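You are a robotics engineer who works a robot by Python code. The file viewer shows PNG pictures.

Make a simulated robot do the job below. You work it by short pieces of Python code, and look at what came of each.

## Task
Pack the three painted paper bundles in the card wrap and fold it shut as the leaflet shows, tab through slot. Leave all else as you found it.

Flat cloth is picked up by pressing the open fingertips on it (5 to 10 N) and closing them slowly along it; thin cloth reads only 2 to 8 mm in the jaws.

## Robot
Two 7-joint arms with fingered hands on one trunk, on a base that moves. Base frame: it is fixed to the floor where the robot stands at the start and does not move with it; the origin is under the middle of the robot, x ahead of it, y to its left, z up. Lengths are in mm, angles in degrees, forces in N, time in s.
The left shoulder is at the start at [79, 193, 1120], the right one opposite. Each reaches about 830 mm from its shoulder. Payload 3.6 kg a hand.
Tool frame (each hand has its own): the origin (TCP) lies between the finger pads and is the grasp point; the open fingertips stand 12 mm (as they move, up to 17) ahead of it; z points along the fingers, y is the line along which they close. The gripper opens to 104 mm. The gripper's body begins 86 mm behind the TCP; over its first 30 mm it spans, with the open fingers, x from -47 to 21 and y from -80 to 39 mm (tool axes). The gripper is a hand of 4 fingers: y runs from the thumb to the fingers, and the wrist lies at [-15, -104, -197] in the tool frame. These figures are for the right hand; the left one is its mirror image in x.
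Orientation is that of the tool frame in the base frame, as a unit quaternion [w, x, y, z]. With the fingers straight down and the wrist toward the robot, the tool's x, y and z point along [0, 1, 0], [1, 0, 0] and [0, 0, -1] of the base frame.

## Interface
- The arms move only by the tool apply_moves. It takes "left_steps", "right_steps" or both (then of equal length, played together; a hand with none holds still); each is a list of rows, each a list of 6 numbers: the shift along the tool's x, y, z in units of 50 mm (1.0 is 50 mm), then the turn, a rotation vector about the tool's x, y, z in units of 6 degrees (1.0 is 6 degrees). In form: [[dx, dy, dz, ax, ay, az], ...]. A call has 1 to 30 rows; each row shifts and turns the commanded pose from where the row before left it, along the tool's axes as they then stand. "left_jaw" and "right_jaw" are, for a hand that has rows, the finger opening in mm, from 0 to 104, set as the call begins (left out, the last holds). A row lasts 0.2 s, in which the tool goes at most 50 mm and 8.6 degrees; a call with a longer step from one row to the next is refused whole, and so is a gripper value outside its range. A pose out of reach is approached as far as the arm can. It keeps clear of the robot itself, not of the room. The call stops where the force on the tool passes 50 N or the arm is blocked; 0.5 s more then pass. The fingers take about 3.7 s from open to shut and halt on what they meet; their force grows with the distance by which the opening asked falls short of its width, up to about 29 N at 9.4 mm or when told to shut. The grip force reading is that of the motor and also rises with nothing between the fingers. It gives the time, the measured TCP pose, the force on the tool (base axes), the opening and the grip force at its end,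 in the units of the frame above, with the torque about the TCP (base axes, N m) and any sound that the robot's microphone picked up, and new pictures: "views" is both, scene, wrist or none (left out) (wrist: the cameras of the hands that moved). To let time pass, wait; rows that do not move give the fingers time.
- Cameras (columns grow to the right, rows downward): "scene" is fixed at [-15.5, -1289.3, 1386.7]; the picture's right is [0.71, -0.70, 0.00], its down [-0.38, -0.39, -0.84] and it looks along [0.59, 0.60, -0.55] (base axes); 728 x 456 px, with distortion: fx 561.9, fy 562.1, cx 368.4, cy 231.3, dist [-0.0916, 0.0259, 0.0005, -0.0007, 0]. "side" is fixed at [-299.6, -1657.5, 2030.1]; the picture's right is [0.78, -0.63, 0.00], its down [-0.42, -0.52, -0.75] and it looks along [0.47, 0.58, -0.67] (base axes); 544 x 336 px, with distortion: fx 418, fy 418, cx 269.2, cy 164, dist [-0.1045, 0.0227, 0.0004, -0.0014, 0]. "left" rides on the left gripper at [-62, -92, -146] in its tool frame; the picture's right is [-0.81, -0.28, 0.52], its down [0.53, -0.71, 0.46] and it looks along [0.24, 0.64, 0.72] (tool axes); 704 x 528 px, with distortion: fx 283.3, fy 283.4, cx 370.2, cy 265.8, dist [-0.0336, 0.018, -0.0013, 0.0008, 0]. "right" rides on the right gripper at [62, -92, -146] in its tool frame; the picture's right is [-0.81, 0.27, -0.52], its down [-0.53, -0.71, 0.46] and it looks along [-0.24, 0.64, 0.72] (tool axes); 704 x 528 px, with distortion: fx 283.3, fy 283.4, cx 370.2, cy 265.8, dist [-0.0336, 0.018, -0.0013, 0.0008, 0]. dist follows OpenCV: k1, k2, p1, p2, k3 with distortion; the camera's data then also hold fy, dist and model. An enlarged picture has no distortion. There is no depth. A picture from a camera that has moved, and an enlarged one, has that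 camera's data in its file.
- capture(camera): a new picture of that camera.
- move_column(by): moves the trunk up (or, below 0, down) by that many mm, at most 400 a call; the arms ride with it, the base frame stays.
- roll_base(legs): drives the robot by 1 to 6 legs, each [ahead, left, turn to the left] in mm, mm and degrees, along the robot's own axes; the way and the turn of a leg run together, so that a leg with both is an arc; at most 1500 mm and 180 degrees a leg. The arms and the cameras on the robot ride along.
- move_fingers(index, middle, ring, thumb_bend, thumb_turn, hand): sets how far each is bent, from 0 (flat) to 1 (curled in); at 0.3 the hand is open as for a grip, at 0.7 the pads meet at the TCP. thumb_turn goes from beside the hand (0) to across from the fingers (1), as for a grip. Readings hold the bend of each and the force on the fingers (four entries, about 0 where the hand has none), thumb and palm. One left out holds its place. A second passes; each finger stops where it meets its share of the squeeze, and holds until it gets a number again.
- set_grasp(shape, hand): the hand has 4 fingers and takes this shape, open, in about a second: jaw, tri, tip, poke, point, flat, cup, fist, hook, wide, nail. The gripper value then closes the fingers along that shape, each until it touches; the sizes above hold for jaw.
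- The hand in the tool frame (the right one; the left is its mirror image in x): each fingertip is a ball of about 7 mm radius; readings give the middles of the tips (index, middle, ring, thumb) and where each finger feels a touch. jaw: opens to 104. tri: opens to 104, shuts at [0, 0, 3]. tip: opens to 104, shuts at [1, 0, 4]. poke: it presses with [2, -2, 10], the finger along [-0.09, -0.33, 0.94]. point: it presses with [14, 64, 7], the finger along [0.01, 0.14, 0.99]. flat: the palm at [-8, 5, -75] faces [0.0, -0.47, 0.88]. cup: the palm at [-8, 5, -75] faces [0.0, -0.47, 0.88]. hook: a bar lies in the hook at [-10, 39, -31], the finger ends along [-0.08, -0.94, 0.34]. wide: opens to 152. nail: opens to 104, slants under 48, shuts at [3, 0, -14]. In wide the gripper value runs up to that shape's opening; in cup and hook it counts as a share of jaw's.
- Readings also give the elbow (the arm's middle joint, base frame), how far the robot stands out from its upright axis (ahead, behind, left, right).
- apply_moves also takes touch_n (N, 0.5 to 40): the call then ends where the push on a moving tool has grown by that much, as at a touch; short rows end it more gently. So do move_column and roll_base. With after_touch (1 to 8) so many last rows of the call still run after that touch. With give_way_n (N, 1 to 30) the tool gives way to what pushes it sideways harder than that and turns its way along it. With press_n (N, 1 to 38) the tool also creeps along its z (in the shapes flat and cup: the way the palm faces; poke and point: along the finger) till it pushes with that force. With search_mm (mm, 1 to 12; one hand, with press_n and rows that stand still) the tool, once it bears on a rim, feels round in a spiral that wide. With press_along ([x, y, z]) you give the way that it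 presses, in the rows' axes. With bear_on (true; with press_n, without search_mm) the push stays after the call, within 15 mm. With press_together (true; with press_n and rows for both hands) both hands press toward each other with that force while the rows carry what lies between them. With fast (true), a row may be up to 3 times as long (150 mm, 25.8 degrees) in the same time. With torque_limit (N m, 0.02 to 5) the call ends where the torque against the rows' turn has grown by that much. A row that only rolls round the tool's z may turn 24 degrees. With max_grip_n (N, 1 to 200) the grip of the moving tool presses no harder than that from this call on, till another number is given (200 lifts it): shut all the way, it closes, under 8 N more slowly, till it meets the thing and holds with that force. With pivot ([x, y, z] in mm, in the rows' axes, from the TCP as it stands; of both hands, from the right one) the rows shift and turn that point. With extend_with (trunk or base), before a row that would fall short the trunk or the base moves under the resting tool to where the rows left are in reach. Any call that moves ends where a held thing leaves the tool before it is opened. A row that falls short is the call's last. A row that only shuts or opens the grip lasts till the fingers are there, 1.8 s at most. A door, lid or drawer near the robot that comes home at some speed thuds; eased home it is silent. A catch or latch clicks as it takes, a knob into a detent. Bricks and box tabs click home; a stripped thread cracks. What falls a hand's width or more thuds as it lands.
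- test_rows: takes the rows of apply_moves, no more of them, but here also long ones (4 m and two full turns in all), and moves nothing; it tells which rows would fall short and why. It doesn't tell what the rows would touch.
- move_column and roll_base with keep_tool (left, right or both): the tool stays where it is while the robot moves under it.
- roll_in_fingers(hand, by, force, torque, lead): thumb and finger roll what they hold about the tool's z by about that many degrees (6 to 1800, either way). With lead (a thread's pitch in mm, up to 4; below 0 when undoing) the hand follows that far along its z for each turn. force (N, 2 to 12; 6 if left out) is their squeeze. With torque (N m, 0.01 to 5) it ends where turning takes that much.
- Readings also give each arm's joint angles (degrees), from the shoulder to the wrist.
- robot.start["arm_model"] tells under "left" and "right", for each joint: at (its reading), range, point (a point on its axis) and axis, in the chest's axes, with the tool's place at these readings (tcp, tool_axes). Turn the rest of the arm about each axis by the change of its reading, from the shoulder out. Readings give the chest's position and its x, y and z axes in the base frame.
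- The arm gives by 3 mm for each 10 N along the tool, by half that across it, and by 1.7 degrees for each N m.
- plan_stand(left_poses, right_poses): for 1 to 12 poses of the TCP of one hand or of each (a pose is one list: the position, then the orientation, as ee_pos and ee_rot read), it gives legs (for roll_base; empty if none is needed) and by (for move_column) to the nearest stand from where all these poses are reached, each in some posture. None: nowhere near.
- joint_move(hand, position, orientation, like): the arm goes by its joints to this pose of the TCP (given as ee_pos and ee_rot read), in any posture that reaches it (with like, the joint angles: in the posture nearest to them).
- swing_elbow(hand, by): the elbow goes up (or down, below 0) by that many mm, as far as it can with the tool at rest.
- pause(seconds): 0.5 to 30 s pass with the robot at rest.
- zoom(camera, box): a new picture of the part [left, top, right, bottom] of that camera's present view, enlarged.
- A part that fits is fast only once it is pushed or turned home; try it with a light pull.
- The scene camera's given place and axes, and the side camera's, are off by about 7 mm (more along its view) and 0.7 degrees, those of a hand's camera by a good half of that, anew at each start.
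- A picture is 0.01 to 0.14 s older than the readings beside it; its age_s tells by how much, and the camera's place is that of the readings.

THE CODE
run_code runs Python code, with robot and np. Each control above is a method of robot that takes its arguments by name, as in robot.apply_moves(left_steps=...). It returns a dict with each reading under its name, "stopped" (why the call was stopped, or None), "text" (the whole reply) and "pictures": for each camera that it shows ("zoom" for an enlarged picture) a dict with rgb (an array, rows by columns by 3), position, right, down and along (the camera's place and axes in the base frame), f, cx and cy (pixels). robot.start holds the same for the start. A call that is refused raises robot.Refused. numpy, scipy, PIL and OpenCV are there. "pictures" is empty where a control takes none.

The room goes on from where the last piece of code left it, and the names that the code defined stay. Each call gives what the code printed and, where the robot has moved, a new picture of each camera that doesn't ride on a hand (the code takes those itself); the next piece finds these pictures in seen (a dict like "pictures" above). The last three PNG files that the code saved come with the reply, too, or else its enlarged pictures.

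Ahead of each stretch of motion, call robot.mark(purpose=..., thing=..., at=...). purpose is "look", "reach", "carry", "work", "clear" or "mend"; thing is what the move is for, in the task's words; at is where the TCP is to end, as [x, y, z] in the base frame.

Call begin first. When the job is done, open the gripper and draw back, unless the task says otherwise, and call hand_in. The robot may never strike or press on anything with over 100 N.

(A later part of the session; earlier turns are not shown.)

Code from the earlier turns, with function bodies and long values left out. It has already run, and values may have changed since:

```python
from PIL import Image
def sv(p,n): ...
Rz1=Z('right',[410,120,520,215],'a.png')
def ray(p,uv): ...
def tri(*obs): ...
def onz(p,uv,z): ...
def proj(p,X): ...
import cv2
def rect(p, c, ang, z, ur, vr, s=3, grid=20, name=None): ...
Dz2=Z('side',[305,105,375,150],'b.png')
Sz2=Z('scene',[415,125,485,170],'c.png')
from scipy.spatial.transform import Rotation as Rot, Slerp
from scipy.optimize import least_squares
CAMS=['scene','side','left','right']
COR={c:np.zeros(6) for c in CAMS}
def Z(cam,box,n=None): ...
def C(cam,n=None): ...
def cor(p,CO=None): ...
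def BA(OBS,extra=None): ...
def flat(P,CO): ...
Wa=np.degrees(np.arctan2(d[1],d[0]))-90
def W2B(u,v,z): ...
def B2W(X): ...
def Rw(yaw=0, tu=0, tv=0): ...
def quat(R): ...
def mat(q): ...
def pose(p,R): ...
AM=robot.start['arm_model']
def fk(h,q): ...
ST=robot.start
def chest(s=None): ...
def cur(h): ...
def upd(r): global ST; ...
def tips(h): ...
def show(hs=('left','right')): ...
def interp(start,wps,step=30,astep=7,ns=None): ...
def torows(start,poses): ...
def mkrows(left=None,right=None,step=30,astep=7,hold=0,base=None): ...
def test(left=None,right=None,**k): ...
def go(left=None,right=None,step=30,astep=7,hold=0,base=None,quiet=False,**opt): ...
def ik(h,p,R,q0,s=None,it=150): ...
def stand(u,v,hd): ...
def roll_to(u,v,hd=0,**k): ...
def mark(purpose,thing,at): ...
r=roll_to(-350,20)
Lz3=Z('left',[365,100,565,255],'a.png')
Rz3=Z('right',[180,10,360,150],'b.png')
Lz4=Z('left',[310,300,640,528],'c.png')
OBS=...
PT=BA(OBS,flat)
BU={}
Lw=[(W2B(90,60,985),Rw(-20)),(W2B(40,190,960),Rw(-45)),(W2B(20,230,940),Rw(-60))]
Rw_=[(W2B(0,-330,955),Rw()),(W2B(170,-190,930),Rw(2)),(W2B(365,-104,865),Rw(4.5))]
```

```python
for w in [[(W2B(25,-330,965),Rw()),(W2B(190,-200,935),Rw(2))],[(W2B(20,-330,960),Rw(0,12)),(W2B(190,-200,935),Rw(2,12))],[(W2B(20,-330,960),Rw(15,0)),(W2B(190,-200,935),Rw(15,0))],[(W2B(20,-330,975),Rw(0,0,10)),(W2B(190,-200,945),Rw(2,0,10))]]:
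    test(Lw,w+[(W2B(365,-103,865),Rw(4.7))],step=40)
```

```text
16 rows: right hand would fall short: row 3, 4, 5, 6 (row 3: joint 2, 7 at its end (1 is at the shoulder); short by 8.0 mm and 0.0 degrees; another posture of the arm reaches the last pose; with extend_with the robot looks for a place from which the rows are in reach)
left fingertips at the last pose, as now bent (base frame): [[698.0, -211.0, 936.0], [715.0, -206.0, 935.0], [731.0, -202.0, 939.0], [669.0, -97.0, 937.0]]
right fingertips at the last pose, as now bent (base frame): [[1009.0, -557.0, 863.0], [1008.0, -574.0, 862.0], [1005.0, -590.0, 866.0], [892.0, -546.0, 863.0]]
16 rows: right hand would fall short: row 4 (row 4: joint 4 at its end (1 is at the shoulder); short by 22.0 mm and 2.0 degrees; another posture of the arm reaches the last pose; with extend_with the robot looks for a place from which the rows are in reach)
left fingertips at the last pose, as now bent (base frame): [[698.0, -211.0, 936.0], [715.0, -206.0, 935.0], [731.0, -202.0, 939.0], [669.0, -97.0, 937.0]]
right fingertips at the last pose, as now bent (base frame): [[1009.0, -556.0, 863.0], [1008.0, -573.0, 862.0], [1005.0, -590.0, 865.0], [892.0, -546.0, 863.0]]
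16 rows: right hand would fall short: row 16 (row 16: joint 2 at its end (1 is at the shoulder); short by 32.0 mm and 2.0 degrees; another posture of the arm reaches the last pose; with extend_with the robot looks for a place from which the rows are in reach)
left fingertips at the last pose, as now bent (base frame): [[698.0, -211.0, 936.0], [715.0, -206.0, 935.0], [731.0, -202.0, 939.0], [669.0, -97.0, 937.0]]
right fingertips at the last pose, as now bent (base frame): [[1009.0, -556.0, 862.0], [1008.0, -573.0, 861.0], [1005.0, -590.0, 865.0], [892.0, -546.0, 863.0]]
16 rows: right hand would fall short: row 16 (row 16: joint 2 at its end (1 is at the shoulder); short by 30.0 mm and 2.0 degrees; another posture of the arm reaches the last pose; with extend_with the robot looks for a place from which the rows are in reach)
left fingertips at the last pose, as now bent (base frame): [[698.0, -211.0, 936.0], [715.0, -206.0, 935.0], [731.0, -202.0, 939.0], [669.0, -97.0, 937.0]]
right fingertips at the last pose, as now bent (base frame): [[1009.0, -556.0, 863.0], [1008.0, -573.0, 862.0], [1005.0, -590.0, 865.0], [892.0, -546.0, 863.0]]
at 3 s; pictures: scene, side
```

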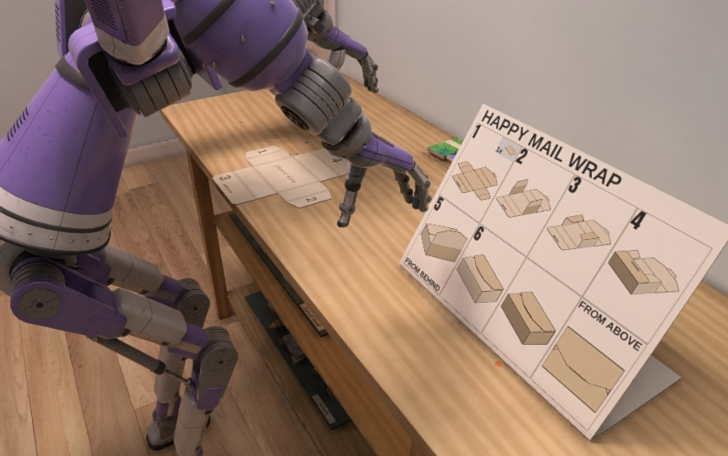

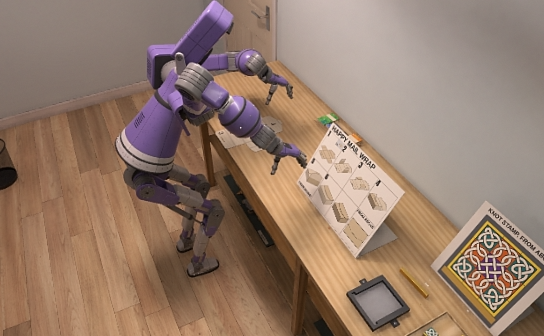

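```python
def sweep(h,p,R,s=None,psis=range(-30,181,15),pr=True):
    c,Cm=chest(s);pt=Cm.T@(p-c);Rt=Cm.T@R;lo,hi=np.array(AM[h]['range']).T;m=AM[h]
    wl=np.array(m['tool_axes'])@(np.array(m['point'][5])-m['tcp']);w=pt+Rt@wl;S=np.array(m['point'][1])
    l1=np.linalg.norm(np.array(m['point'][3])-S);l2=np.linalg.norm(np.array(m['point'][5])-m['point'][3]);d=np.linalg.norm(w-S)
    if d>l1+l2: 
        if pr: print('too far',d)
        return []
    n=(w-S)/d;a=(l1*l1-l2*l2+d*d)/2/d;rr=np.sqrt(l1*l1-a*a);dn=Cm.T@[0,0,-1];e1=dn-n*(n@dn);e1/=np.linalg.norm(e1);e2=np.cross(n,e1)*(1 if h=='left' else -1)
    sg=1 if h=='left' else -1;out=[]
    if pr: print('d',round(d))
    for ps in psis:
        E=S+a*n+rr*(np.cos(np.radians(ps))*e1+np.sin(np.radians(ps))*e2);sols=[]
        for q0 in ([60,50,-60,90,40,-60,30],[60,50,-60,90,-60,60,100],[60,50,-60,90,120,-60,-60],[0,120,0,90,20,30,60]):
            def f(q):
                a_,B,pts,_=fk(h,q);return np.concatenate([a_-pt,300*Rot.from_matrix(B@Rt.T).as_rotvec(),0.3*(pts[3]-E)])
            so=least_squares(f,np.array(q0,float),bounds=(lo,hi),max_nfev=25)
            if np.linalg.norm(so.fun)<4 and not any(np.abs(so.x-x).max()<10 for x in sols): sols.append(so.x)
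        out.append((ps,sols))
        if pr: print(ps,B2W(c+Cm@E).round(),[list(x.round().astype(int).tolist()) for x in sols])
    return out
import time;t=time.time()
sweep('right',*cur('right'),psis=range(0,181,30));print(time.time()-t)
sweep('right',W2B(60,-300,950),Rw(10),psis=range(0,181,30))
sweep('right',W2B(380,-102,818),Rw(5),psis=range(0,181,30))
sweep('right',W2B(0,0,818),Rw(90),psis=range(0,181,30));
```

```text
d 320
0 [-187. -366.  888.] []
30 [-305. -413.  922.] []
60 [-395. -440. 1015.] [[160, 127, -100, 127, 84, -83, 1]]
90 [-433. -440. 1142.] [[116, 127, -79, 127, 96, -56, 1]]
120 [-408. -412. 1268.] [[78, 135, -65, 127, 116, -29, -10], [78, 135, -65, 127, -64, 29, 170]]
150 [-326. -364. 1360.] [[48, 147, -62, 127, 15, 15, 99]]
180 [-211. -310. 1394.] []
0.6694018840789795
d 283
0 [-114. -282.  872.] []
30 [-192. -388.  907.] [[45, 42, 24, 135, 58, -112, 11]]
60 [-256. -462. 1004.] [[26, 66, 26, 135, 70, -87, 24]]
90 [-287. -484. 1136.] [[104, 99, -68, 135, 77, -59, 32]]
120 [-277. -448. 1268.] [[44, 120, -24, 135, 80, -31, 40]]
150 [-229. -363. 1364.] [[28, 145, -25, 135, 50, -4, 81]]
180 [-156. -252. 1400.] []
d 560
0 [  -5. -150.  956.] [[85, -4, -3, 54, 0, -71, 0]]
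30 [   2. -204.  971.] [[88, 9, -30, 54, 21, -68, 15]]
60 [  13. -244. 1011.] [[98, 18, -59, 54, 42, -60, 28]]
90 [  25. -258. 1065.] [[111, 22, -91, 54, 63, -49, 38]]
120 [  34. -243. 1119.] [[124, 18, -122, 54, 85, -36, 44]]
150 [  38. -202. 1159.] [[132, 10, -147, 54, 110, -24, 41]]
180 [  36. -146. 1174.] []
d 312
0 [-191. -153.  817.] []
30 [-150. -275.  850.] [[51, 22, -30, 129, 61, -99, -30], [51, 22, -30, 129, -119, 99, 150]]
60 [ -98. -360.  939.] [[71, 41, -56, 129, 71, -73, -19], [71, 41, -56, 129, -109, 73, 161]]
90 [ -48. -383. 1060.] [[107, 48, -96, 129, 78, -46, -10], [107, 48, -96, 129, -102, 46, 170]]
120 [ -14. -340. 1181.] [[139, 37, -133, 129, 81, -19, 0]]
150 [  -5. -241. 1270.] []
180 [ -23. -113. 1302.] []
at 3 s; pictures: none, as the robot has not moved
```

```python
Lw=[(W2B(90,80,985),Rw(-25)),(W2B(30,230,950),Rw(-55))]
Rr=[(W2B(20,-330,960),Rw(15,0)),(W2B(190,-200,935),Rw(12,0))]
test(Lw,Rr,step=42,astep=8)
go(Lw,Rr,step=42,astep=8)
test(None,[(W2B(368,-103,862),Rw(4.7))],step=25)
```

```text
10 rows: every row is in reach
left fingertips at the last pose, as now bent (base frame): [[713.0, -211.0, 946.0], [729.0, -206.0, 945.0], [745.0, -200.0, 949.0], [674.0, -101.0, 947.0]]
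right fingertips at the last pose, as now bent (base frame): [[817.0, -605.0, 932.0], [817.0, -622.0, 931.0], [817.0, -639.0, 935.0], [700.0, -610.0, 933.0]]
t 5.7 stopped: None {}
left W [ 29.6 230.3 948.5] F [ 0.5 -0.5 -0.6] w 103.8 gf 0.0 ff [0.1, 0.1, 0.0, 0.0, 0.0, 0.1] q [ 98.  86. -60. 136.  98. -58.  -7.] elb [-227.  523. 1114.]
right W [ 189.  -199.5  935.1] F [-0.5  0.3 -0.1] w 103.8 gf 0.0 ff [0.0, 0.1, 0.0, 0.1, 0.0, 0.0] q [ -2. 147.  11. 116.  75. -16.  70.] elb [-101. -336. 1325.]
9 rows: right hand would fall short: row 8, 9 (row 8: joint 2 at its end (1 is at the shoulder); short by 13.0 mm and 0.0 degrees; another posture of the arm reaches the last pose; with extend_with the robot looks for a place from which the rows are in reach)
right fingertips at the last pose, as now bent (base frame): [[1013.0, -558.0, 860.0], [1012.0, -575.0, 859.0], [1009.0, -592.0, 863.0], [896.0, -548.0, 861.0]]
at 6 s; pictures: scene, side
```

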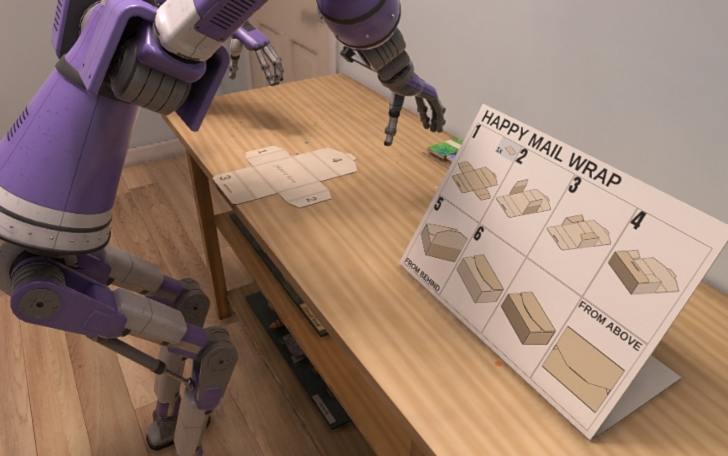

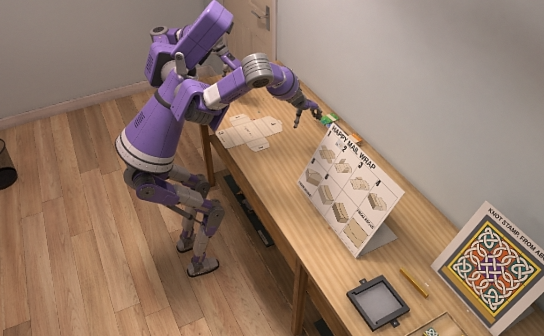

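```python
sweep('right',*cur('right'),psis=range(30,181,15))
q0=np.array(ST['right_joint angles']);c,Cm=chest()
for tgt,Rt in [(W2B(290,-110,915),Rw(5)),(W2B(250,-130,930),Rw(5))]:
    o=sweep('right',tgt,Rt,psis=(60,90,105))
    for ps,so in o:
        q1=so[0];print(ps)
        for t in np.linspace(0,1,7):
            p,R,pts,_=fk('right',q0+(q1-q0)*t);print('   ',B2W(c+Cm@p).round(),B2W(c+Cm@pts[5]).round(),B2W(c+Cm@pts[3]).round())
```

```text
d 368
30 [ -85. -326.  921.] [[68, 31, -9, 116, 39, -106, 14]]
45 [ -95. -374.  959.] [[72, 43, -20, 116, 48, -97, 24]]
60 [-103. -411. 1008.] [[81, 53, -35, 116, 56, -86, 32]]
75 [-109. -434. 1066.] [[97, 62, -58, 116, 62, -75, 39]]
90 [-113. -441. 1127.] [[124, 65, -91, 116, 67, -63, 45], [-56, 115, 89, 116, 67, -63, 45]]
105 [-114. -433. 1189.] [[151, 62, -123, 116, 71, -51, 50], [-29, 118, 57, 116, 71, -51, 50]]
120 [-111. -409. 1246.] [[167, 53, -146, 116, 74, -38, 56], [-13, 127, 34, 116, 74, -38, 56]]
135 [-106. -372. 1296.] [[-5, 138, 20, 116, 76, -26, 62]]
150 [ -99. -323. 1333.] []
165 [ -89. -266. 1357.] []
180 [ -79. -206. 1365.] []
d 460
60 [ -14. -319. 1018.] [[96, 33, -54, 92, 44, -83, 40]]
90 [ -10. -345. 1116.] [[121, 39, -90, 92, 60, -66, 54], [-59, 141, 90, 92, 60, -66, 54]]
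105 [ -10. -339. 1166.] [[134, 38, -109, 92, 67, -56, 60], [-46, 142, 71, 92, 67, -56, 60]]
60
    [ 189. -198.  935.] [  91. -235. 1133.] [-100. -335. 1326.]
    [ 202. -358.  991.] [  66. -350. 1168.] [-186. -416. 1296.]
    [ 177. -454.  973.] [  37. -425. 1145.] [-240. -467. 1216.]
    [ 174. -462.  909.] [  44. -440. 1090.] [-241. -483. 1117.]
    [ 211. -384.  857.] [  93. -390. 1047.] [-187. -460. 1034.]
    [ 261. -254.  858.] [ 156. -281. 1054.] [-100. -404.  998.]
    [ 290. -110.  915.] [ 187. -134. 1112.] [ -14. -319. 1018.]
90
    [ 189. -198.  935.] [  91. -235. 1133.] [-100. -335. 1326.]
    [ 192. -375.  994.] [  55. -368. 1171.] [-198. -414. 1303.]
    [ 159. -464.  963.] [  19. -447. 1137.] [-256. -466. 1225.]
    [ 164. -444.  890.] [  32. -452. 1071.] [-249. -483. 1130.]
    [ 210. -341.  846.] [  93. -384. 1032.] [-182. -466. 1064.]
    [ 259. -212.  859.] [ 159. -267. 1051.] [ -88. -418. 1058.]
    [ 290. -110.  915.] [ 187. -134. 1112.] [ -10. -345. 1116.]
105
    [ 189. -198.  935.] [  91. -235. 1133.] [-100. -335. 1326.]
    [ 186. -384.  993.] [  48. -379. 1170.] [-206. -416. 1304.]
    [ 151. -464.  952.] [   8. -458. 1124.] [-264. -468. 1220.]
    [ 165. -422.  875.] [  29. -450. 1050.] [-249. -483. 1123.]
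    [ 215. -300.  838.] [  98. -368. 1017.] [-171. -463. 1068.]
    [ 257. -175.  857.] [ 162. -249. 1046.] [ -74. -412. 1084.]
    [ 290. -110.  915.] [ 187. -134. 1112.] [ -10. -339. 1166.]
d 418
60 [ -35. -349. 1016.] [[93, 39, -50, 103, 46, -88, 42]]
90 [ -36. -378. 1124.] [[122, 47, -90, 103, 60, -69, 57], [-58, 133, 90, 103, 60, -69, 57]]
105 [ -37. -371. 1180.] [[138, 45, -111, 103, 66, -58, 63], [-42, 135, 69, 103, 66, -58, 63]]
60
    [ 189. -198.  935.] [  91. -235. 1133.] [-100. -335. 1326.]
    [ 194. -344.  985.] [  63. -338. 1166.] [-183. -412. 1299.]
    [ 168. -430.  972.] [  34. -404. 1149.] [-238. -464. 1227.]
    [ 161. -437.  921.] [  36. -417. 1105.] [-245. -483. 1134.]
    [ 187. -370.  879.] [  72. -374. 1071.] [-200. -468. 1051.]
    [ 226. -257.  881.] [ 122. -281. 1077.] [-121. -422. 1007.]
    [ 250. -130.  930.] [ 147. -154. 1127.] [ -35. -349. 1016.]
90
    [ 189. -198.  935.] [  91. -235. 1133.] [-100. -335. 1326.]
    [ 185. -364.  992.] [  52. -358. 1172.] [-198. -410. 1309.]
    [ 150. -446.  970.] [  13. -430. 1146.] [-259. -461. 1238.]
    [ 150. -427.  909.] [  20. -434. 1091.] [-260. -483. 1148.]
    [ 187. -335.  872.] [  70. -376. 1058.] [-201. -474. 1083.]
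    [ 226. -219.  883.] [ 124. -272. 1076.] [-113. -438. 1073.]
    [ 250. -130.  930.] [ 147. -154. 1127.] [ -36. -378. 1124.]
105
    [ 189. -198.  935.] [  91. -235. 1133.] [-100. -335. 1326.]
    [ 179. -375.  994.] [  44. -371. 1172.] [-207. -412. 1309.]
    [ 142. -448.  961.] [   2. -443. 1134.] [-270. -464. 1232.]
    [ 151. -406.  895.] [  16. -436. 1070.] [-261. -483. 1140.]
    [ 193. -293.  866.] [  75. -361. 1043.] [-190. -472. 1085.]
    [ 225. -181.  883.] [ 128. -254. 1070.] [ -98. -432. 1100.]
    [ 250. -130.  930.] [ 147. -154. 1127.] [ -37. -371. 1180.]
at 6 s; pictures: none, as the robot has not moved
```

```python
c,Cm=chest();p0,R0_=cur('right')
for yaw,tu in [(12,0),(25,0),(12,15),(25,20)]:
    Rt=Rw(yaw,tu)
    def f(x):
        q=np.array([x[0],90,*x[1:]]);a,B,pts,_=fk('right',q)
        return np.concatenate([(c+Cm@a-p0)*[1,1,3],5000*Rot.from_matrix(Cm@B@Rt.T).as_rotvec(),[x[0]-30]])
    so=least_squares(f,[30,0,135,75,-55,40.]);q=np.array([so.x[0],90,*so.x[1:]]);print(yaw,tu,q.round(),B2W(c+Cm@fk('right',q)[0]))
    test(None,[(c+Cm@fk('right',q)[0],Rt)])
Rz4=Z('right',[100,60,420,300],'a.png')
```

```text
12 0 [ 30.  90.   4. 132.  71. -60.  36.] [  90.4 -273.2  934.6]
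5 rows: every row is in reach
right fingertips at the last pose, as now bent (base frame): [[704.0, -656.0, 931.0], [705.0, -673.0, 930.0], [705.0, -690.0, 934.0], [587.0, -660.0, 931.0]]
25 0 [ 30.  90.   4. 129.  81. -56.  17.] [  89.2 -265.4  934.6]
4 rows: every row is in reach
right fingertips at the last pose, as now bent (base frame): [[702.0, -635.0, 931.0], [707.0, -651.0, 930.0], [710.0, -668.0, 934.0], [589.0, -666.0, 931.0]]
12 15 [ 30.  90.  -3. 137.  47. -49.  50.] [ 123.9 -256.3  935.7]
3 rows: every row is in reach
right fingertips at the last pose, as now bent (base frame): [[739.0, -646.0, 947.0], [740.0, -663.0, 947.0], [739.0, -680.0, 952.0], [626.0, -652.0, 918.0]]
25 20 [ 30.  90.  -5. 134.  49. -39.  36.] [ 134.1 -243.9  935.8]
4 rows: every row is in reach
right fingertips at the last pose, as now bent (base frame): [[749.0, -623.0, 950.0], [753.0, -640.0, 952.0], [755.0, -656.0, 958.0], [641.0, -655.0, 915.0]]
at 6 s; pictures: scene, side, a.png
```

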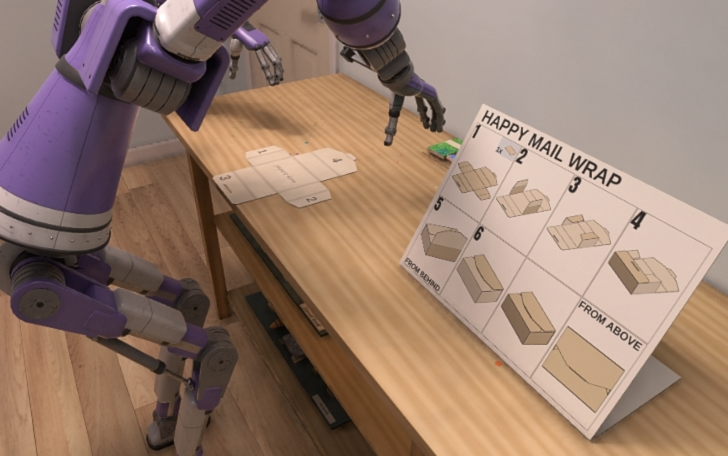

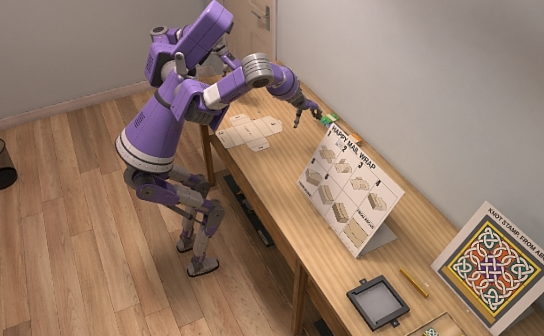

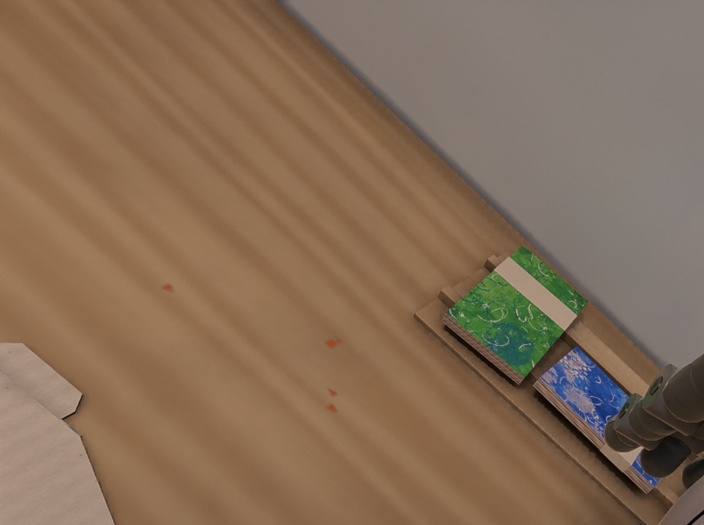

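```python
go(None,[(W2B(134.1,-243.9,935.8),Rw(25,20))])
r=upd(robot.swing_elbow(hand='right',by=float(1050-ST['right_elbow'][2])));show(('right',));print(r['text'][:300])
```

```text
t 7.0 stopped: None {}
right W [ 136.8 -245.3  935. ] F [-0.1  0.7  0.9] w 103.8 gf 0.1 ff [0.0, 0.0, 0.1, 0.0, 0.0, 0.0] q [ 21. 107.  -5. 134.  31. -26.  64.] elb [-226. -472. 1200.]
t 8.3 stopped: None {}
right W [ 136.8 -245.7  934.6] F [ 0.3 -0.1 -0.2] w 103.8 gf 0.0 ff [0.1, 0.0, 0.0, 0.0, 0.0, 0.0] q [ 27.  78.   4. 134.  53. -48.  25.] elb [-246. -476. 1055.]
time_s: 8.3
left_ee_pos: [695.3, -155.5, 948.3]
left_ee_rot: [0.002, 0.981, 0.195, 0.001]
left_contact_force: [0.9, -0.2, 0.8]
left_ft_torque: [0.01, 0.0, 0.02]
left_grip_width: 103.8
left_grasp_force: 0.2
left_shape: jaw
left_bend: [0.3, 0.3, 0.3, 0.3, 0.97]
left_finger forces: [0.0, 0.0, 0.0, 0.0,
at 8 s; pictures: scene, side
```

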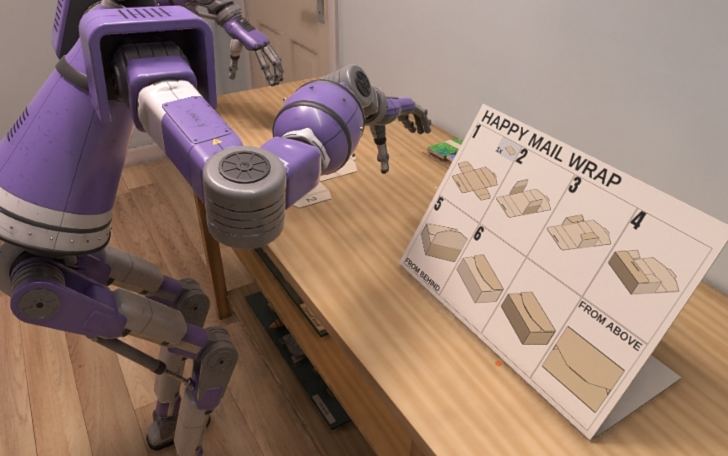

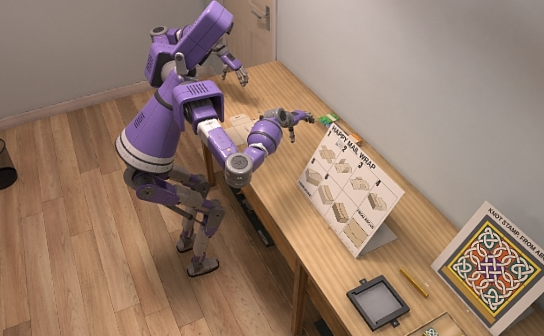

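```python
w=[(W2B(300,-130,895),Rw(10,5),38),(W2B(374,-101.5,848),Rw(4.7),22)]
test(None,w+[(W2B(380,-101.5,815),Rw(4.7))])
upd(robot.set_grasp(shape='tri',hand='right'));print(ST['right_fingertips'],ST['right_bend'])
go(None,w,right_jaw=104);print(tips('right'))
R2=C('right','a.png');Rz5=Z('right',[240,200,480,460],'b.png');Sz3=Z('scene',[400,105,500,175],'c.png')
```

```text
13 rows: every row is in reach
right fingertips at the last pose, as now bent (base frame): [[1022.0, -557.0, 812.0], [1021.0, -574.0, 811.0], [1018.0, -591.0, 815.0], [906.0, -547.0, 813.0]]
[[9.6, 57.5, 3.0], [-8.7, 59.0, 3.6], [-25.0, -6.5, -50.7], [-0.2, -59.8, 1.8]] [0.31, 0.3, 0.92, 0.3, 0.97]
t 12.1 stopped: None {}
right W [375.8 -98.7 848. ] F [0.1 0.7 0.8] w 102.2 gf 0.0 ff [0.0, 0.1, 0.0, 0.0, 0.0, 0.0] q [ 93.  14. -42.  59.  31. -71.  22.] elb [   9. -228.  990.]
[[ 432.2  -84.1  844.8]
 [ 435.3 -102.2  844.3]
 [ 371.  -124.3  903.9]
 [ 316.2 -104.1  846.4]]
at 12 s; pictures: scene, side, a.png, b.png, c.png
```

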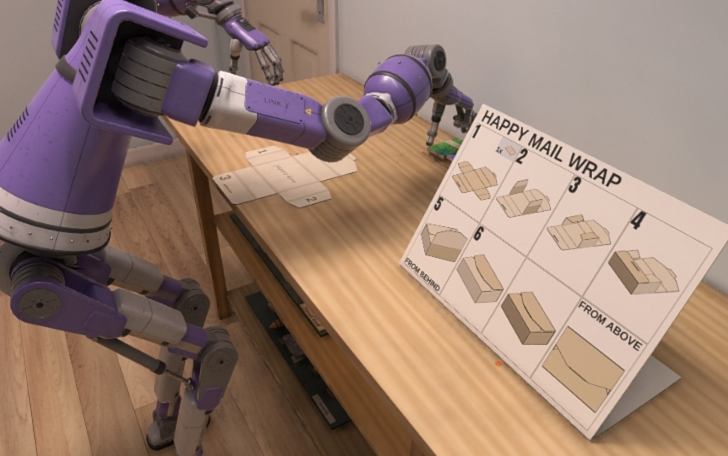

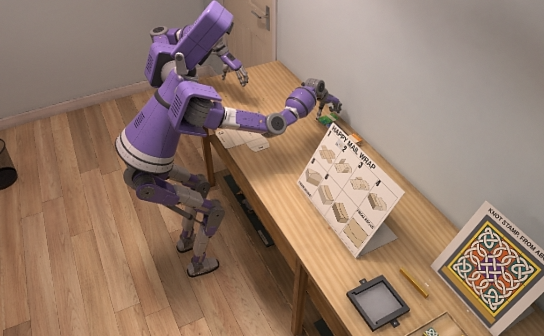

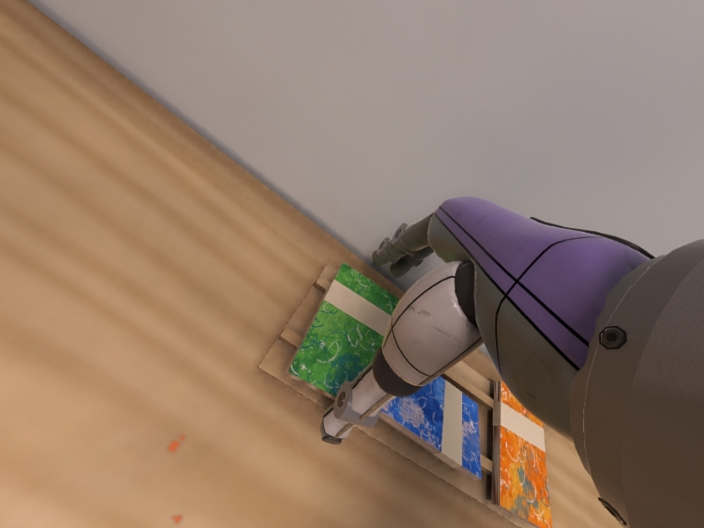

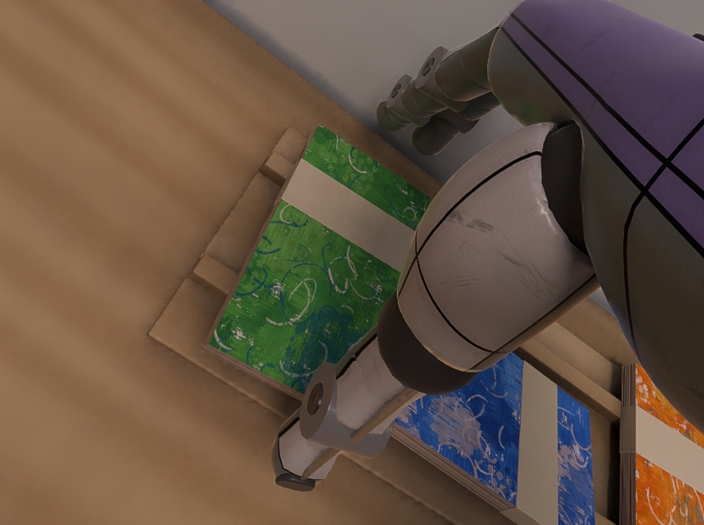

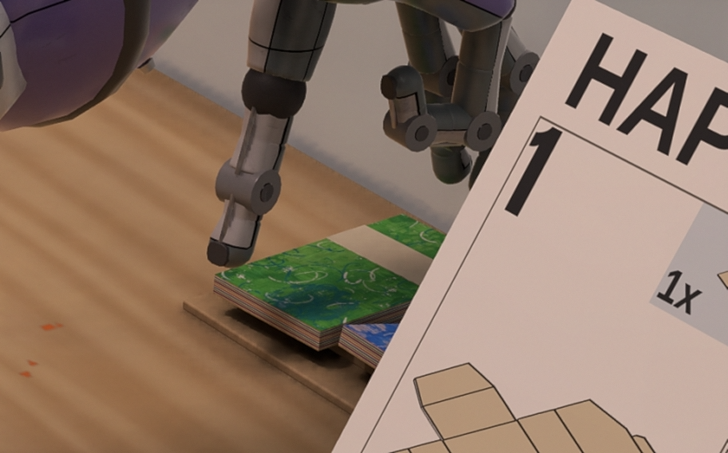

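```python
def over(p,name,pts=(),hs=('right',),lines=()):
    q=cor(p);im=p['rgb'].copy()
    for h in hs:
        for t in tips(h):
            X=W2B(*t);d=(X-q['position'])@q['along']
            if d<=0: continue
            uv=proj(q,X)[0]
            if np.abs(uv).max()<5000: cv2.circle(im,tuple(int(round(x)) for x in uv),int(7*q['f']/d),(0,255,255),1)
    for t in pts:
        uv=proj(q,W2B(*t))[0];cv2.drawMarker(im,tuple(int(round(x)) for x in uv),(255,0,0),0,9,1)
    for L in lines:
        uv=proj(q,np.array([W2B(*t) for t in L]));cv2.polylines(im,[np.round(uv*8).astype(np.int32)],False,(255,0,0),1,cv2.LINE_AA,3)
    Image.fromarray(im).save(name)
pp=[B2W(PT[k]) for k in PT]
over(Rz5,'a.png',pp);over(Sz3,'b.png',pp)
print(B2W(onz(cor(Rz5),(209,347),818.6)),B2W(onz(cor(Rz5),(318,125),818.6)))
print(B2W(tri((cor(Rz5),(209,347)),(cor(Sz3),(215,274)))[0]),B2W(tri((cor(Rz5),(318,125)),(cor(Sz3),(400,215)))[0]))
```

```text
[331.6 -77.7 818.6] [426.  -69.2 818.6]
[331.1 -77.4 818.9] [425.4 -68.9 818. ]
at 12 s; pictures: a.png, b.png
```

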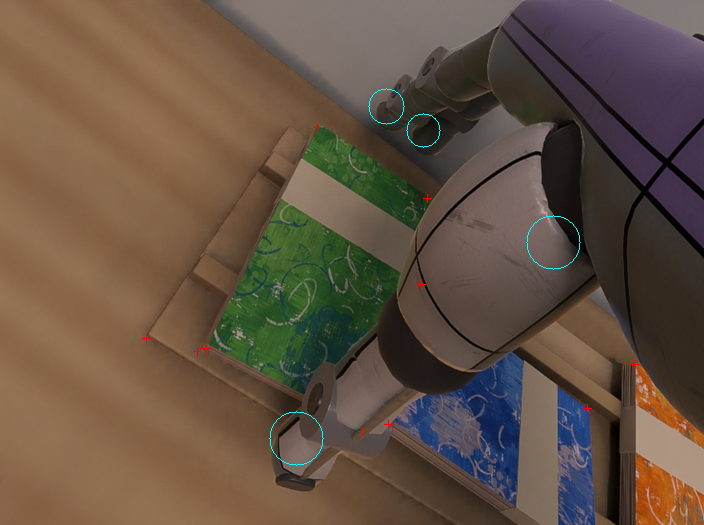

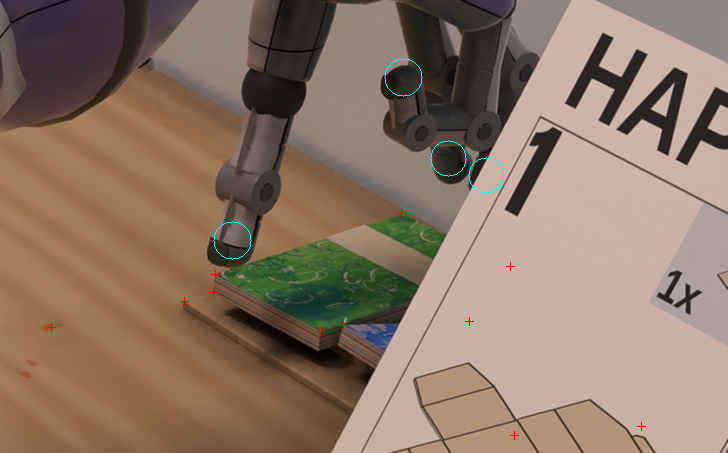

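```python
def ZW(cam,w,half,n=None):
    p=cor(C(cam));uv=proj(p,W2B(*w))[0];H,Wd=p['rgb'].shape[:2]
    b=[uv[0]-half,uv[1]-half*H/Wd,uv[0]+half,uv[1]+half*H/Wd]
    b=[max(0,b[0]),max(0,b[1]),min(Wd,b[2]),min(H,b[3])]
    return Z(cam,b,n)
T=tips('right')
t1=ZW('right',(T[0]+T[1])/2,30);t2=ZW('right',T[3],30);t3=ZW('scene',(T[0]+T[2]+T[3])/3,30)
over(t1,'a.png');over(t2,'b.png');over(t3,'c.png')
for p in (t1,t2,t3): print(proj(cor(p),[W2B(*t) for t in T]).round())
```

```text
[[ 241.  188.]
 [ 460.  325.]
 [1221.  983.]
 [-285. 2133.]]
[[  861. -1624.]
 [ 1073. -1491.]
 [ 1810.  -854.]
 [  351.   261.]]
[[520. 229.]
 [588. 259.]
 [437.  81.]
 [125. 379.]]
at 12 s; pictures: a.png, b.png, c.png
```

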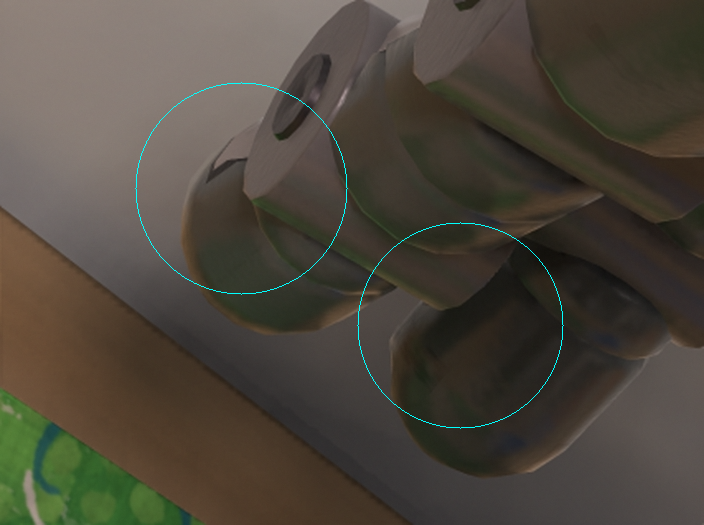

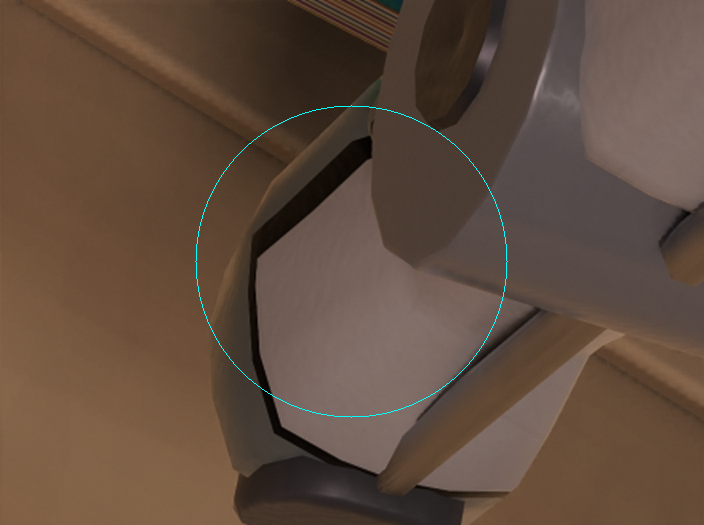

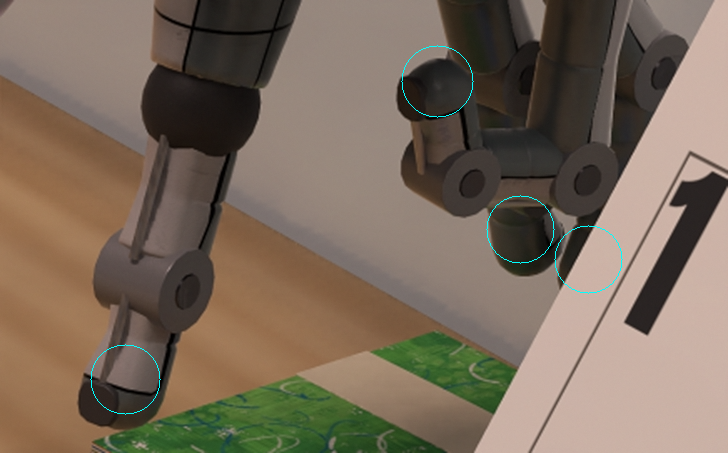

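```python
FIX=[(W2B(*T[0]),t1,(282,232),.6),(W2B(*T[1]),t1,(491,376),.6),(W2B(*T[3]),t2,(380,360),1.),(W2B(*T[0]),t3,(526,244),.8),(W2B(*T[2]),t3,(439,93),.8),(W2B(*T[3]),t3,(127,393),.8)]
OBS+=[('gNL',Rz5,(209,347)),('gFL',Rz5,(318,125)),('rkNL',Rz5,(150,332)),('oFL',Rz5,(636,364)),('bFR',Rz5,(589,406)),('bNR',Rz4,(658,480)),('gNL',Rz4,(447,312)),('gFL',Rz4,(523,245)),('gFR',Rz4,(588,302)),('gNR',Rz4,(524,377)),('bNL',Rz4,(538,379)),('od',Rz4,(332,343))]
def BA2(OBS,FIX):
    names=sorted({o[0] for o in OBS});idx={n:i for i,n in enumerate(names)}
    X0=np.array([tri(*[(cor(p),uv) for k,p,uv in OBS if k==n])[0] for n in names])
    key=lambda p:(p['cam'],)+tuple(np.round(np.array(p['position'])/4))
    G=sorted({key(p) for _,p,_ in OBS if p['cam'] in('left','right')});gi={g:i for i,g in enumerate(G)};n0=24+6*len(G)
    sig={'scene':[.5,.5,.5,5,5,8],'side':[.5,.5,.5,5,5,8],'left':[.3,.3,.3,2.5,2.5,3.5],'right':[.3,.3,.3,2.5,2.5,3.5]}
    def res(x):
        CO={c:x[6*i:6*i+6] for i,c in enumerate(CAMS)};N=x[24:n0].reshape(-1,6);X=x[n0:].reshape(-1,3)
        out=[CO[c]/sig[c] for c in CAMS]+[(N/[.08,.08,.08,.5,.5,.5]).ravel()];cache={}
        for k,p,uv in OBS:
            if id(p) not in cache: cache[id(p)]=cor(p,{p['cam']:CO[p['cam']]+(N[gi[key(p)]] if key(p) in gi else 0)})
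            out.append((proj(cache[id(p)],X[idx[k]])[0]-uv)/1.2)
        for Xf,p,uv,s in FIX:
            q=cor(p,CO);out.append((proj(q,Xf)[0]-uv)*((Xf-q['position'])@q['along'])/q['f']/s)
        z=np.array([X[idx[k]][2] for k in ['A','B','C','D','1a','1b','2a','2b','4l','4r']]+[X[idx[k]][2]+1.7 for k in('dot','od','w1','w2')]);out.append((z-z.mean())/0.4)
        return np.concatenate(out)
    s=least_squares(res,np.concatenate([np.concatenate([COR[c] for c in CAMS]),np.zeros(6*len(G)),X0.ravel()]),loss='soft_l1',f_scale=2,x_scale='jac',max_nfev=25)
    for i,c in enumerate(CAMS): COR[c]=s.x[6*i:6*i+6]
    print('rms',np.sqrt(np.mean(s.fun[n0:]**2)),{c:COR[c].round(2) for c in CAMS});print(s.x[24:n0].reshape(-1,6).round(2))
    return {n:s.x[n0:].reshape(-1,3)[i].round(1) for n,i in idx.items()}
PT=BA2(OBS,FIX)
for k in PT: print(k,B2W(PT[k]),end='; ')
TL=tips('left');t4=ZW('left',(TL[0]+TL[1])/2,30);t5=ZW('left',TL[3],30);t6=ZW('scene',(TL[0]+TL[3])/2,36)
over(t4,'a.png',hs=['left']);over(t5,'b.png',hs=['left']);over(t6,'c.png',hs=['left'])
for p in (t4,t5,t6): print(proj(cor(p),[W2B(*t) for t in TL]).round())
```

```text
rms 0.7314166586973971 {'scene': array([-0.36, -0.05, -0.7 , -3.52,  2.34, -3.49]), 'side': array([-0.53, -0.06,  0.29,  0.36, -0.55,  4.06]), 'left': array([-0.13, -0.39,  0.2 , -3.14, -0.04,  4.06]), 'right': array([ 0.34, -0.11, -0.42, -1.07, -3.13, -1.05])}
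[[ 0.02 -0.04  0.01 -0.2   0.08  0.03]
 [-0.03  0.01  0.01  0.09 -0.08  0.04]
 [-0.02 -0.   -0.01  0.1   0.06  0.15]
 [ 0.09  0.06 -0.02  0.17 -0.34 -0.13]
 [-0.05 -0.1   0.01 -0.56  0.39 -0.02]
 [-0.    0.01 -0.    0.02 -0.06 -0.21]]
1a [-34.3 153.6 801.5]; 1b [ 38.7 153.2 801.3]; 2a [ -33.9 -142.   801.3]; 2b [  39.  -142.6  801.3]; 4l [146.1  76.  801.5]; 4r [146.2 -65.3 801.4]; A [-47.5  75.5 801.5]; B [ 51.8  75.4 801.4]; C [ 51.7 -64.7 801.6]; D [-46.8 -65.6 801.3]; bFL [ 400.5 -138.6  811.4]; bFR [ 398.6 -233.7  811.6]; bNL [ 342.  -137.4  823.6]; bNR [ 341.7 -232.1  823. ]; dot [116.7 131.6 799.8]; gFL [427.1 -65.7 819.7]; gFR [ 432.2 -123.4  819.6]; gNL [332.9 -73.4 819.7]; gNLb [333.2 -73.  812.2]; gNR [ 337.3 -131.1  819.5]; oFL [ 427.9 -252.2  819.5]; oFR [ 432.2 -309.8  819.4]; oNL [ 333.7 -258.   818.8]; oNR [ 338.5 -316.1  819.3]; od [279.1 -46.  799.8]; rkNL [331.4 -58.5 802.7]; w1 [ 256.  -212.5  799.6]; w2 [ 268.8 -235.1  799.6]; [[ 454.  186.]
 [ 246.  326.]
 [  15.  423.]
 [1053. 2167.]]
[[ -233. -1663.]
 [ -434. -1528.]
 [ -658. -1433.]
 [  347.   256.]]
[[563. 265.]
 [606. 248.]
 [643. 213.]
 [174. 192.]]
at 12 s; pictures: a.png, b.png, c.png
```

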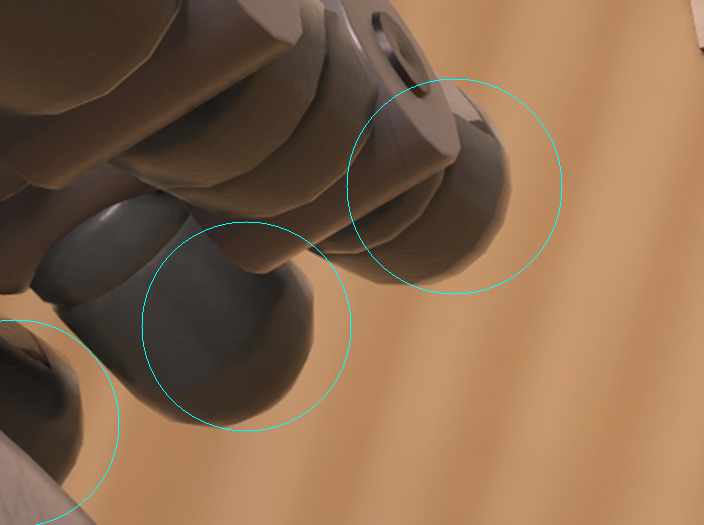

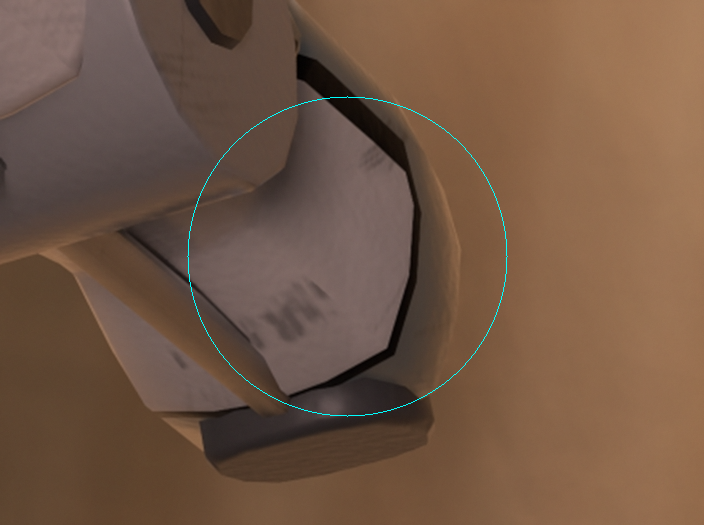

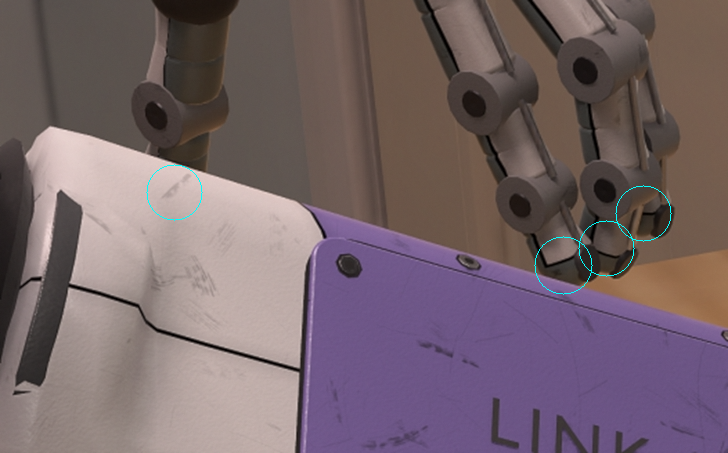

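```python
FIX+=[(W2B(*TL[0]),t4,(408,182),.6),(W2B(*TL[1]),t4,(211,322),.6),(W2B(*TL[3]),t5,(298,285),1.),(W2B(*TL[1]),t6,(606,251),.8),(W2B(*TL[2]),t6,(645,210),.8)]
PT=BA2(OBS,FIX)
for k in PT: print(k,B2W(PT[k]),end='; ')
print()
for Xf,p,uv,s in FIX:
    q=cor(p);print(p['cam'],((proj(q,Xf)[0]-uv)*((Xf-q['position'])@q['along'])/q['f']).round(1),end='; ')
print();print(B2W(onz(cor(Rz5),(209,347),PT['gNL'][2])),B2W(onz(cor(Rz5),(318,125),PT['gNL'][2])))
```

```text
rms 0.7497249415380992 {'scene': array([-0.36, -0.08, -0.73, -2.65,  2.45, -3.88]), 'side': array([-0.55, -0.06,  0.25,  0.57, -0.8 ,  4.22]), 'left': array([-0.1 , -0.5 ,  0.16, -0.75,  0.16,  4.11]), 'right': array([ 0.35, -0.09, -0.44, -1.03, -2.85, -0.68])}
[[ 0.03 -0.05 -0.01 -0.34  0.03 -0.  ]
 [-0.03 -0.05  0.03 -0.51 -0.02 -0.13]
 [-0.03  0.01 -0.02  0.21  0.17  0.27]
 [ 0.1   0.06 -0.    0.16 -0.34 -0.14]
 [-0.06 -0.1   0.01 -0.56  0.45 -0.03]
 [-0.02  0.02 -0.01  0.05  0.09 -0.31]]
1a [-34.8 152.5 801.5]; 1b [ 38.3 152.2 801.3]; 2a [ -34.  -142.6  801.3]; 2b [  39.  -143.2  801.3]; 4l [145.7  75.3 801.5]; 4r [146.  -66.  801.4]; A [-47.8  74.6 801.5]; B [ 51.5  74.5 801.4]; C [ 51.6 -65.4 801.5]; D [-46.9 -66.1 801.2]; bFL [ 400.3 -139.   811.4]; bFR [ 398.4 -234.   811.6]; bNL [ 341.9 -137.9  823.6]; bNR [ 341.4 -232.4  823. ]; dot [116.2 130.8 799.7]; gFL [426.8 -66.1 819.8]; gFR [ 432.  -123.7  819.6]; gNL [332.7 -73.8 819.6]; gNLb [332.9 -73.5 812.2]; gNR [ 337.1 -131.5  819.4]; oFL [ 427.8 -252.4  819.5]; oFR [ 432.  -310.1  819.4]; oNL [ 333.4 -258.3  818.8]; oNR [ 338.3 -316.2  819.1]; od [278.9 -46.6 799.8]; rkNL [331.2 -58.9 802.7]; w1 [ 255.7 -213.   799.6]; w2 [ 268.6 -235.5  799.6]; 
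right [-0.4  0.1]; right [ 0.1 -0.4]; right [ 1.  -1.3]; scene [-0.9 -0.3]; scene [0.1 0. ]; scene [-0.3 -0.4]; left [1.  0.2]; left [0.3 0.2]; left [-0.1 -1.3]; scene [ 0.1 -1.2]; scene [-0.3  0.3]; 
[332.7 -74.  819.6] [426.5 -65.6 819.6]
at 12 s; pictures: none, as the robot has not moved
```

```python
Wc=np.mean([PT[k][:2] for k in 'ABCD'],0)
d=(PT['A']+PT['B']-PT['C']-PT['D']+PT['1a']+PT['1b']-PT['2a']-PT['2b']);Wa=np.degrees(np.arctan2(d[1],d[0]))-90;print(Wc,Wa)
for b in 'gob':
    P=np.array([B2W(PT[b+k]) for k in('NL','FL','FR','NR')]);du=(P[1]-P[0]+P[2]-P[3])/2;dv=(P[0]-P[3]+P[1]-P[2])/2
    BU[b]=(P.mean(0),(np.degrees(np.arctan2(du[1],du[0]))+np.degrees(np.arctan2(-dv[0],dv[1])))/2);print(b,BU[b])
g,a=BU['g'];pg=W2B(g[0]+0.5,g[1],819)
mark('reach','green painted paper bundle',pg)
go(None,[(W2B(g[0]+0.5,g[1],834),Rw(a),8),(pg,Rw(a),5)],touch_n=4);print(tips('right'))
Z('right',[240,200,480,480],'b.png');Z('scene',[400,105,500,175],'c.png');
```

```text
[ 619.7 -370.1] -12.40754698117756
g (array([ 379.75, -104.25,  819.6 ]), np.float64(4.551893269554518))
o (array([ 380.   , -289.725,  819.2  ]), np.float64(3.9230975791121914))
b (array([ 367.875, -191.25 ,  817.4  ]), np.float64(-1.1820793471707531))
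t 13.8 stopped: None {}
right W [ 377.6 -106.2  818.1] F [-0.1  0.7  0.1] w 102.2 gf 0.0 ff [0.0, 0.1, 0.0, 0.0, 0.1, 0.0] q [ 91.  13. -42.  55.  30. -66.  21.] elb [   4. -229.  982.]
[[ 434.3  -92.4  815.5]
 [ 437.1 -110.6  814.8]
 [ 372.2 -132.3  873.7]
 [ 318.  -110.8  816. ]]
at 14 s; pictures: scene, side, b.png, c.png
```

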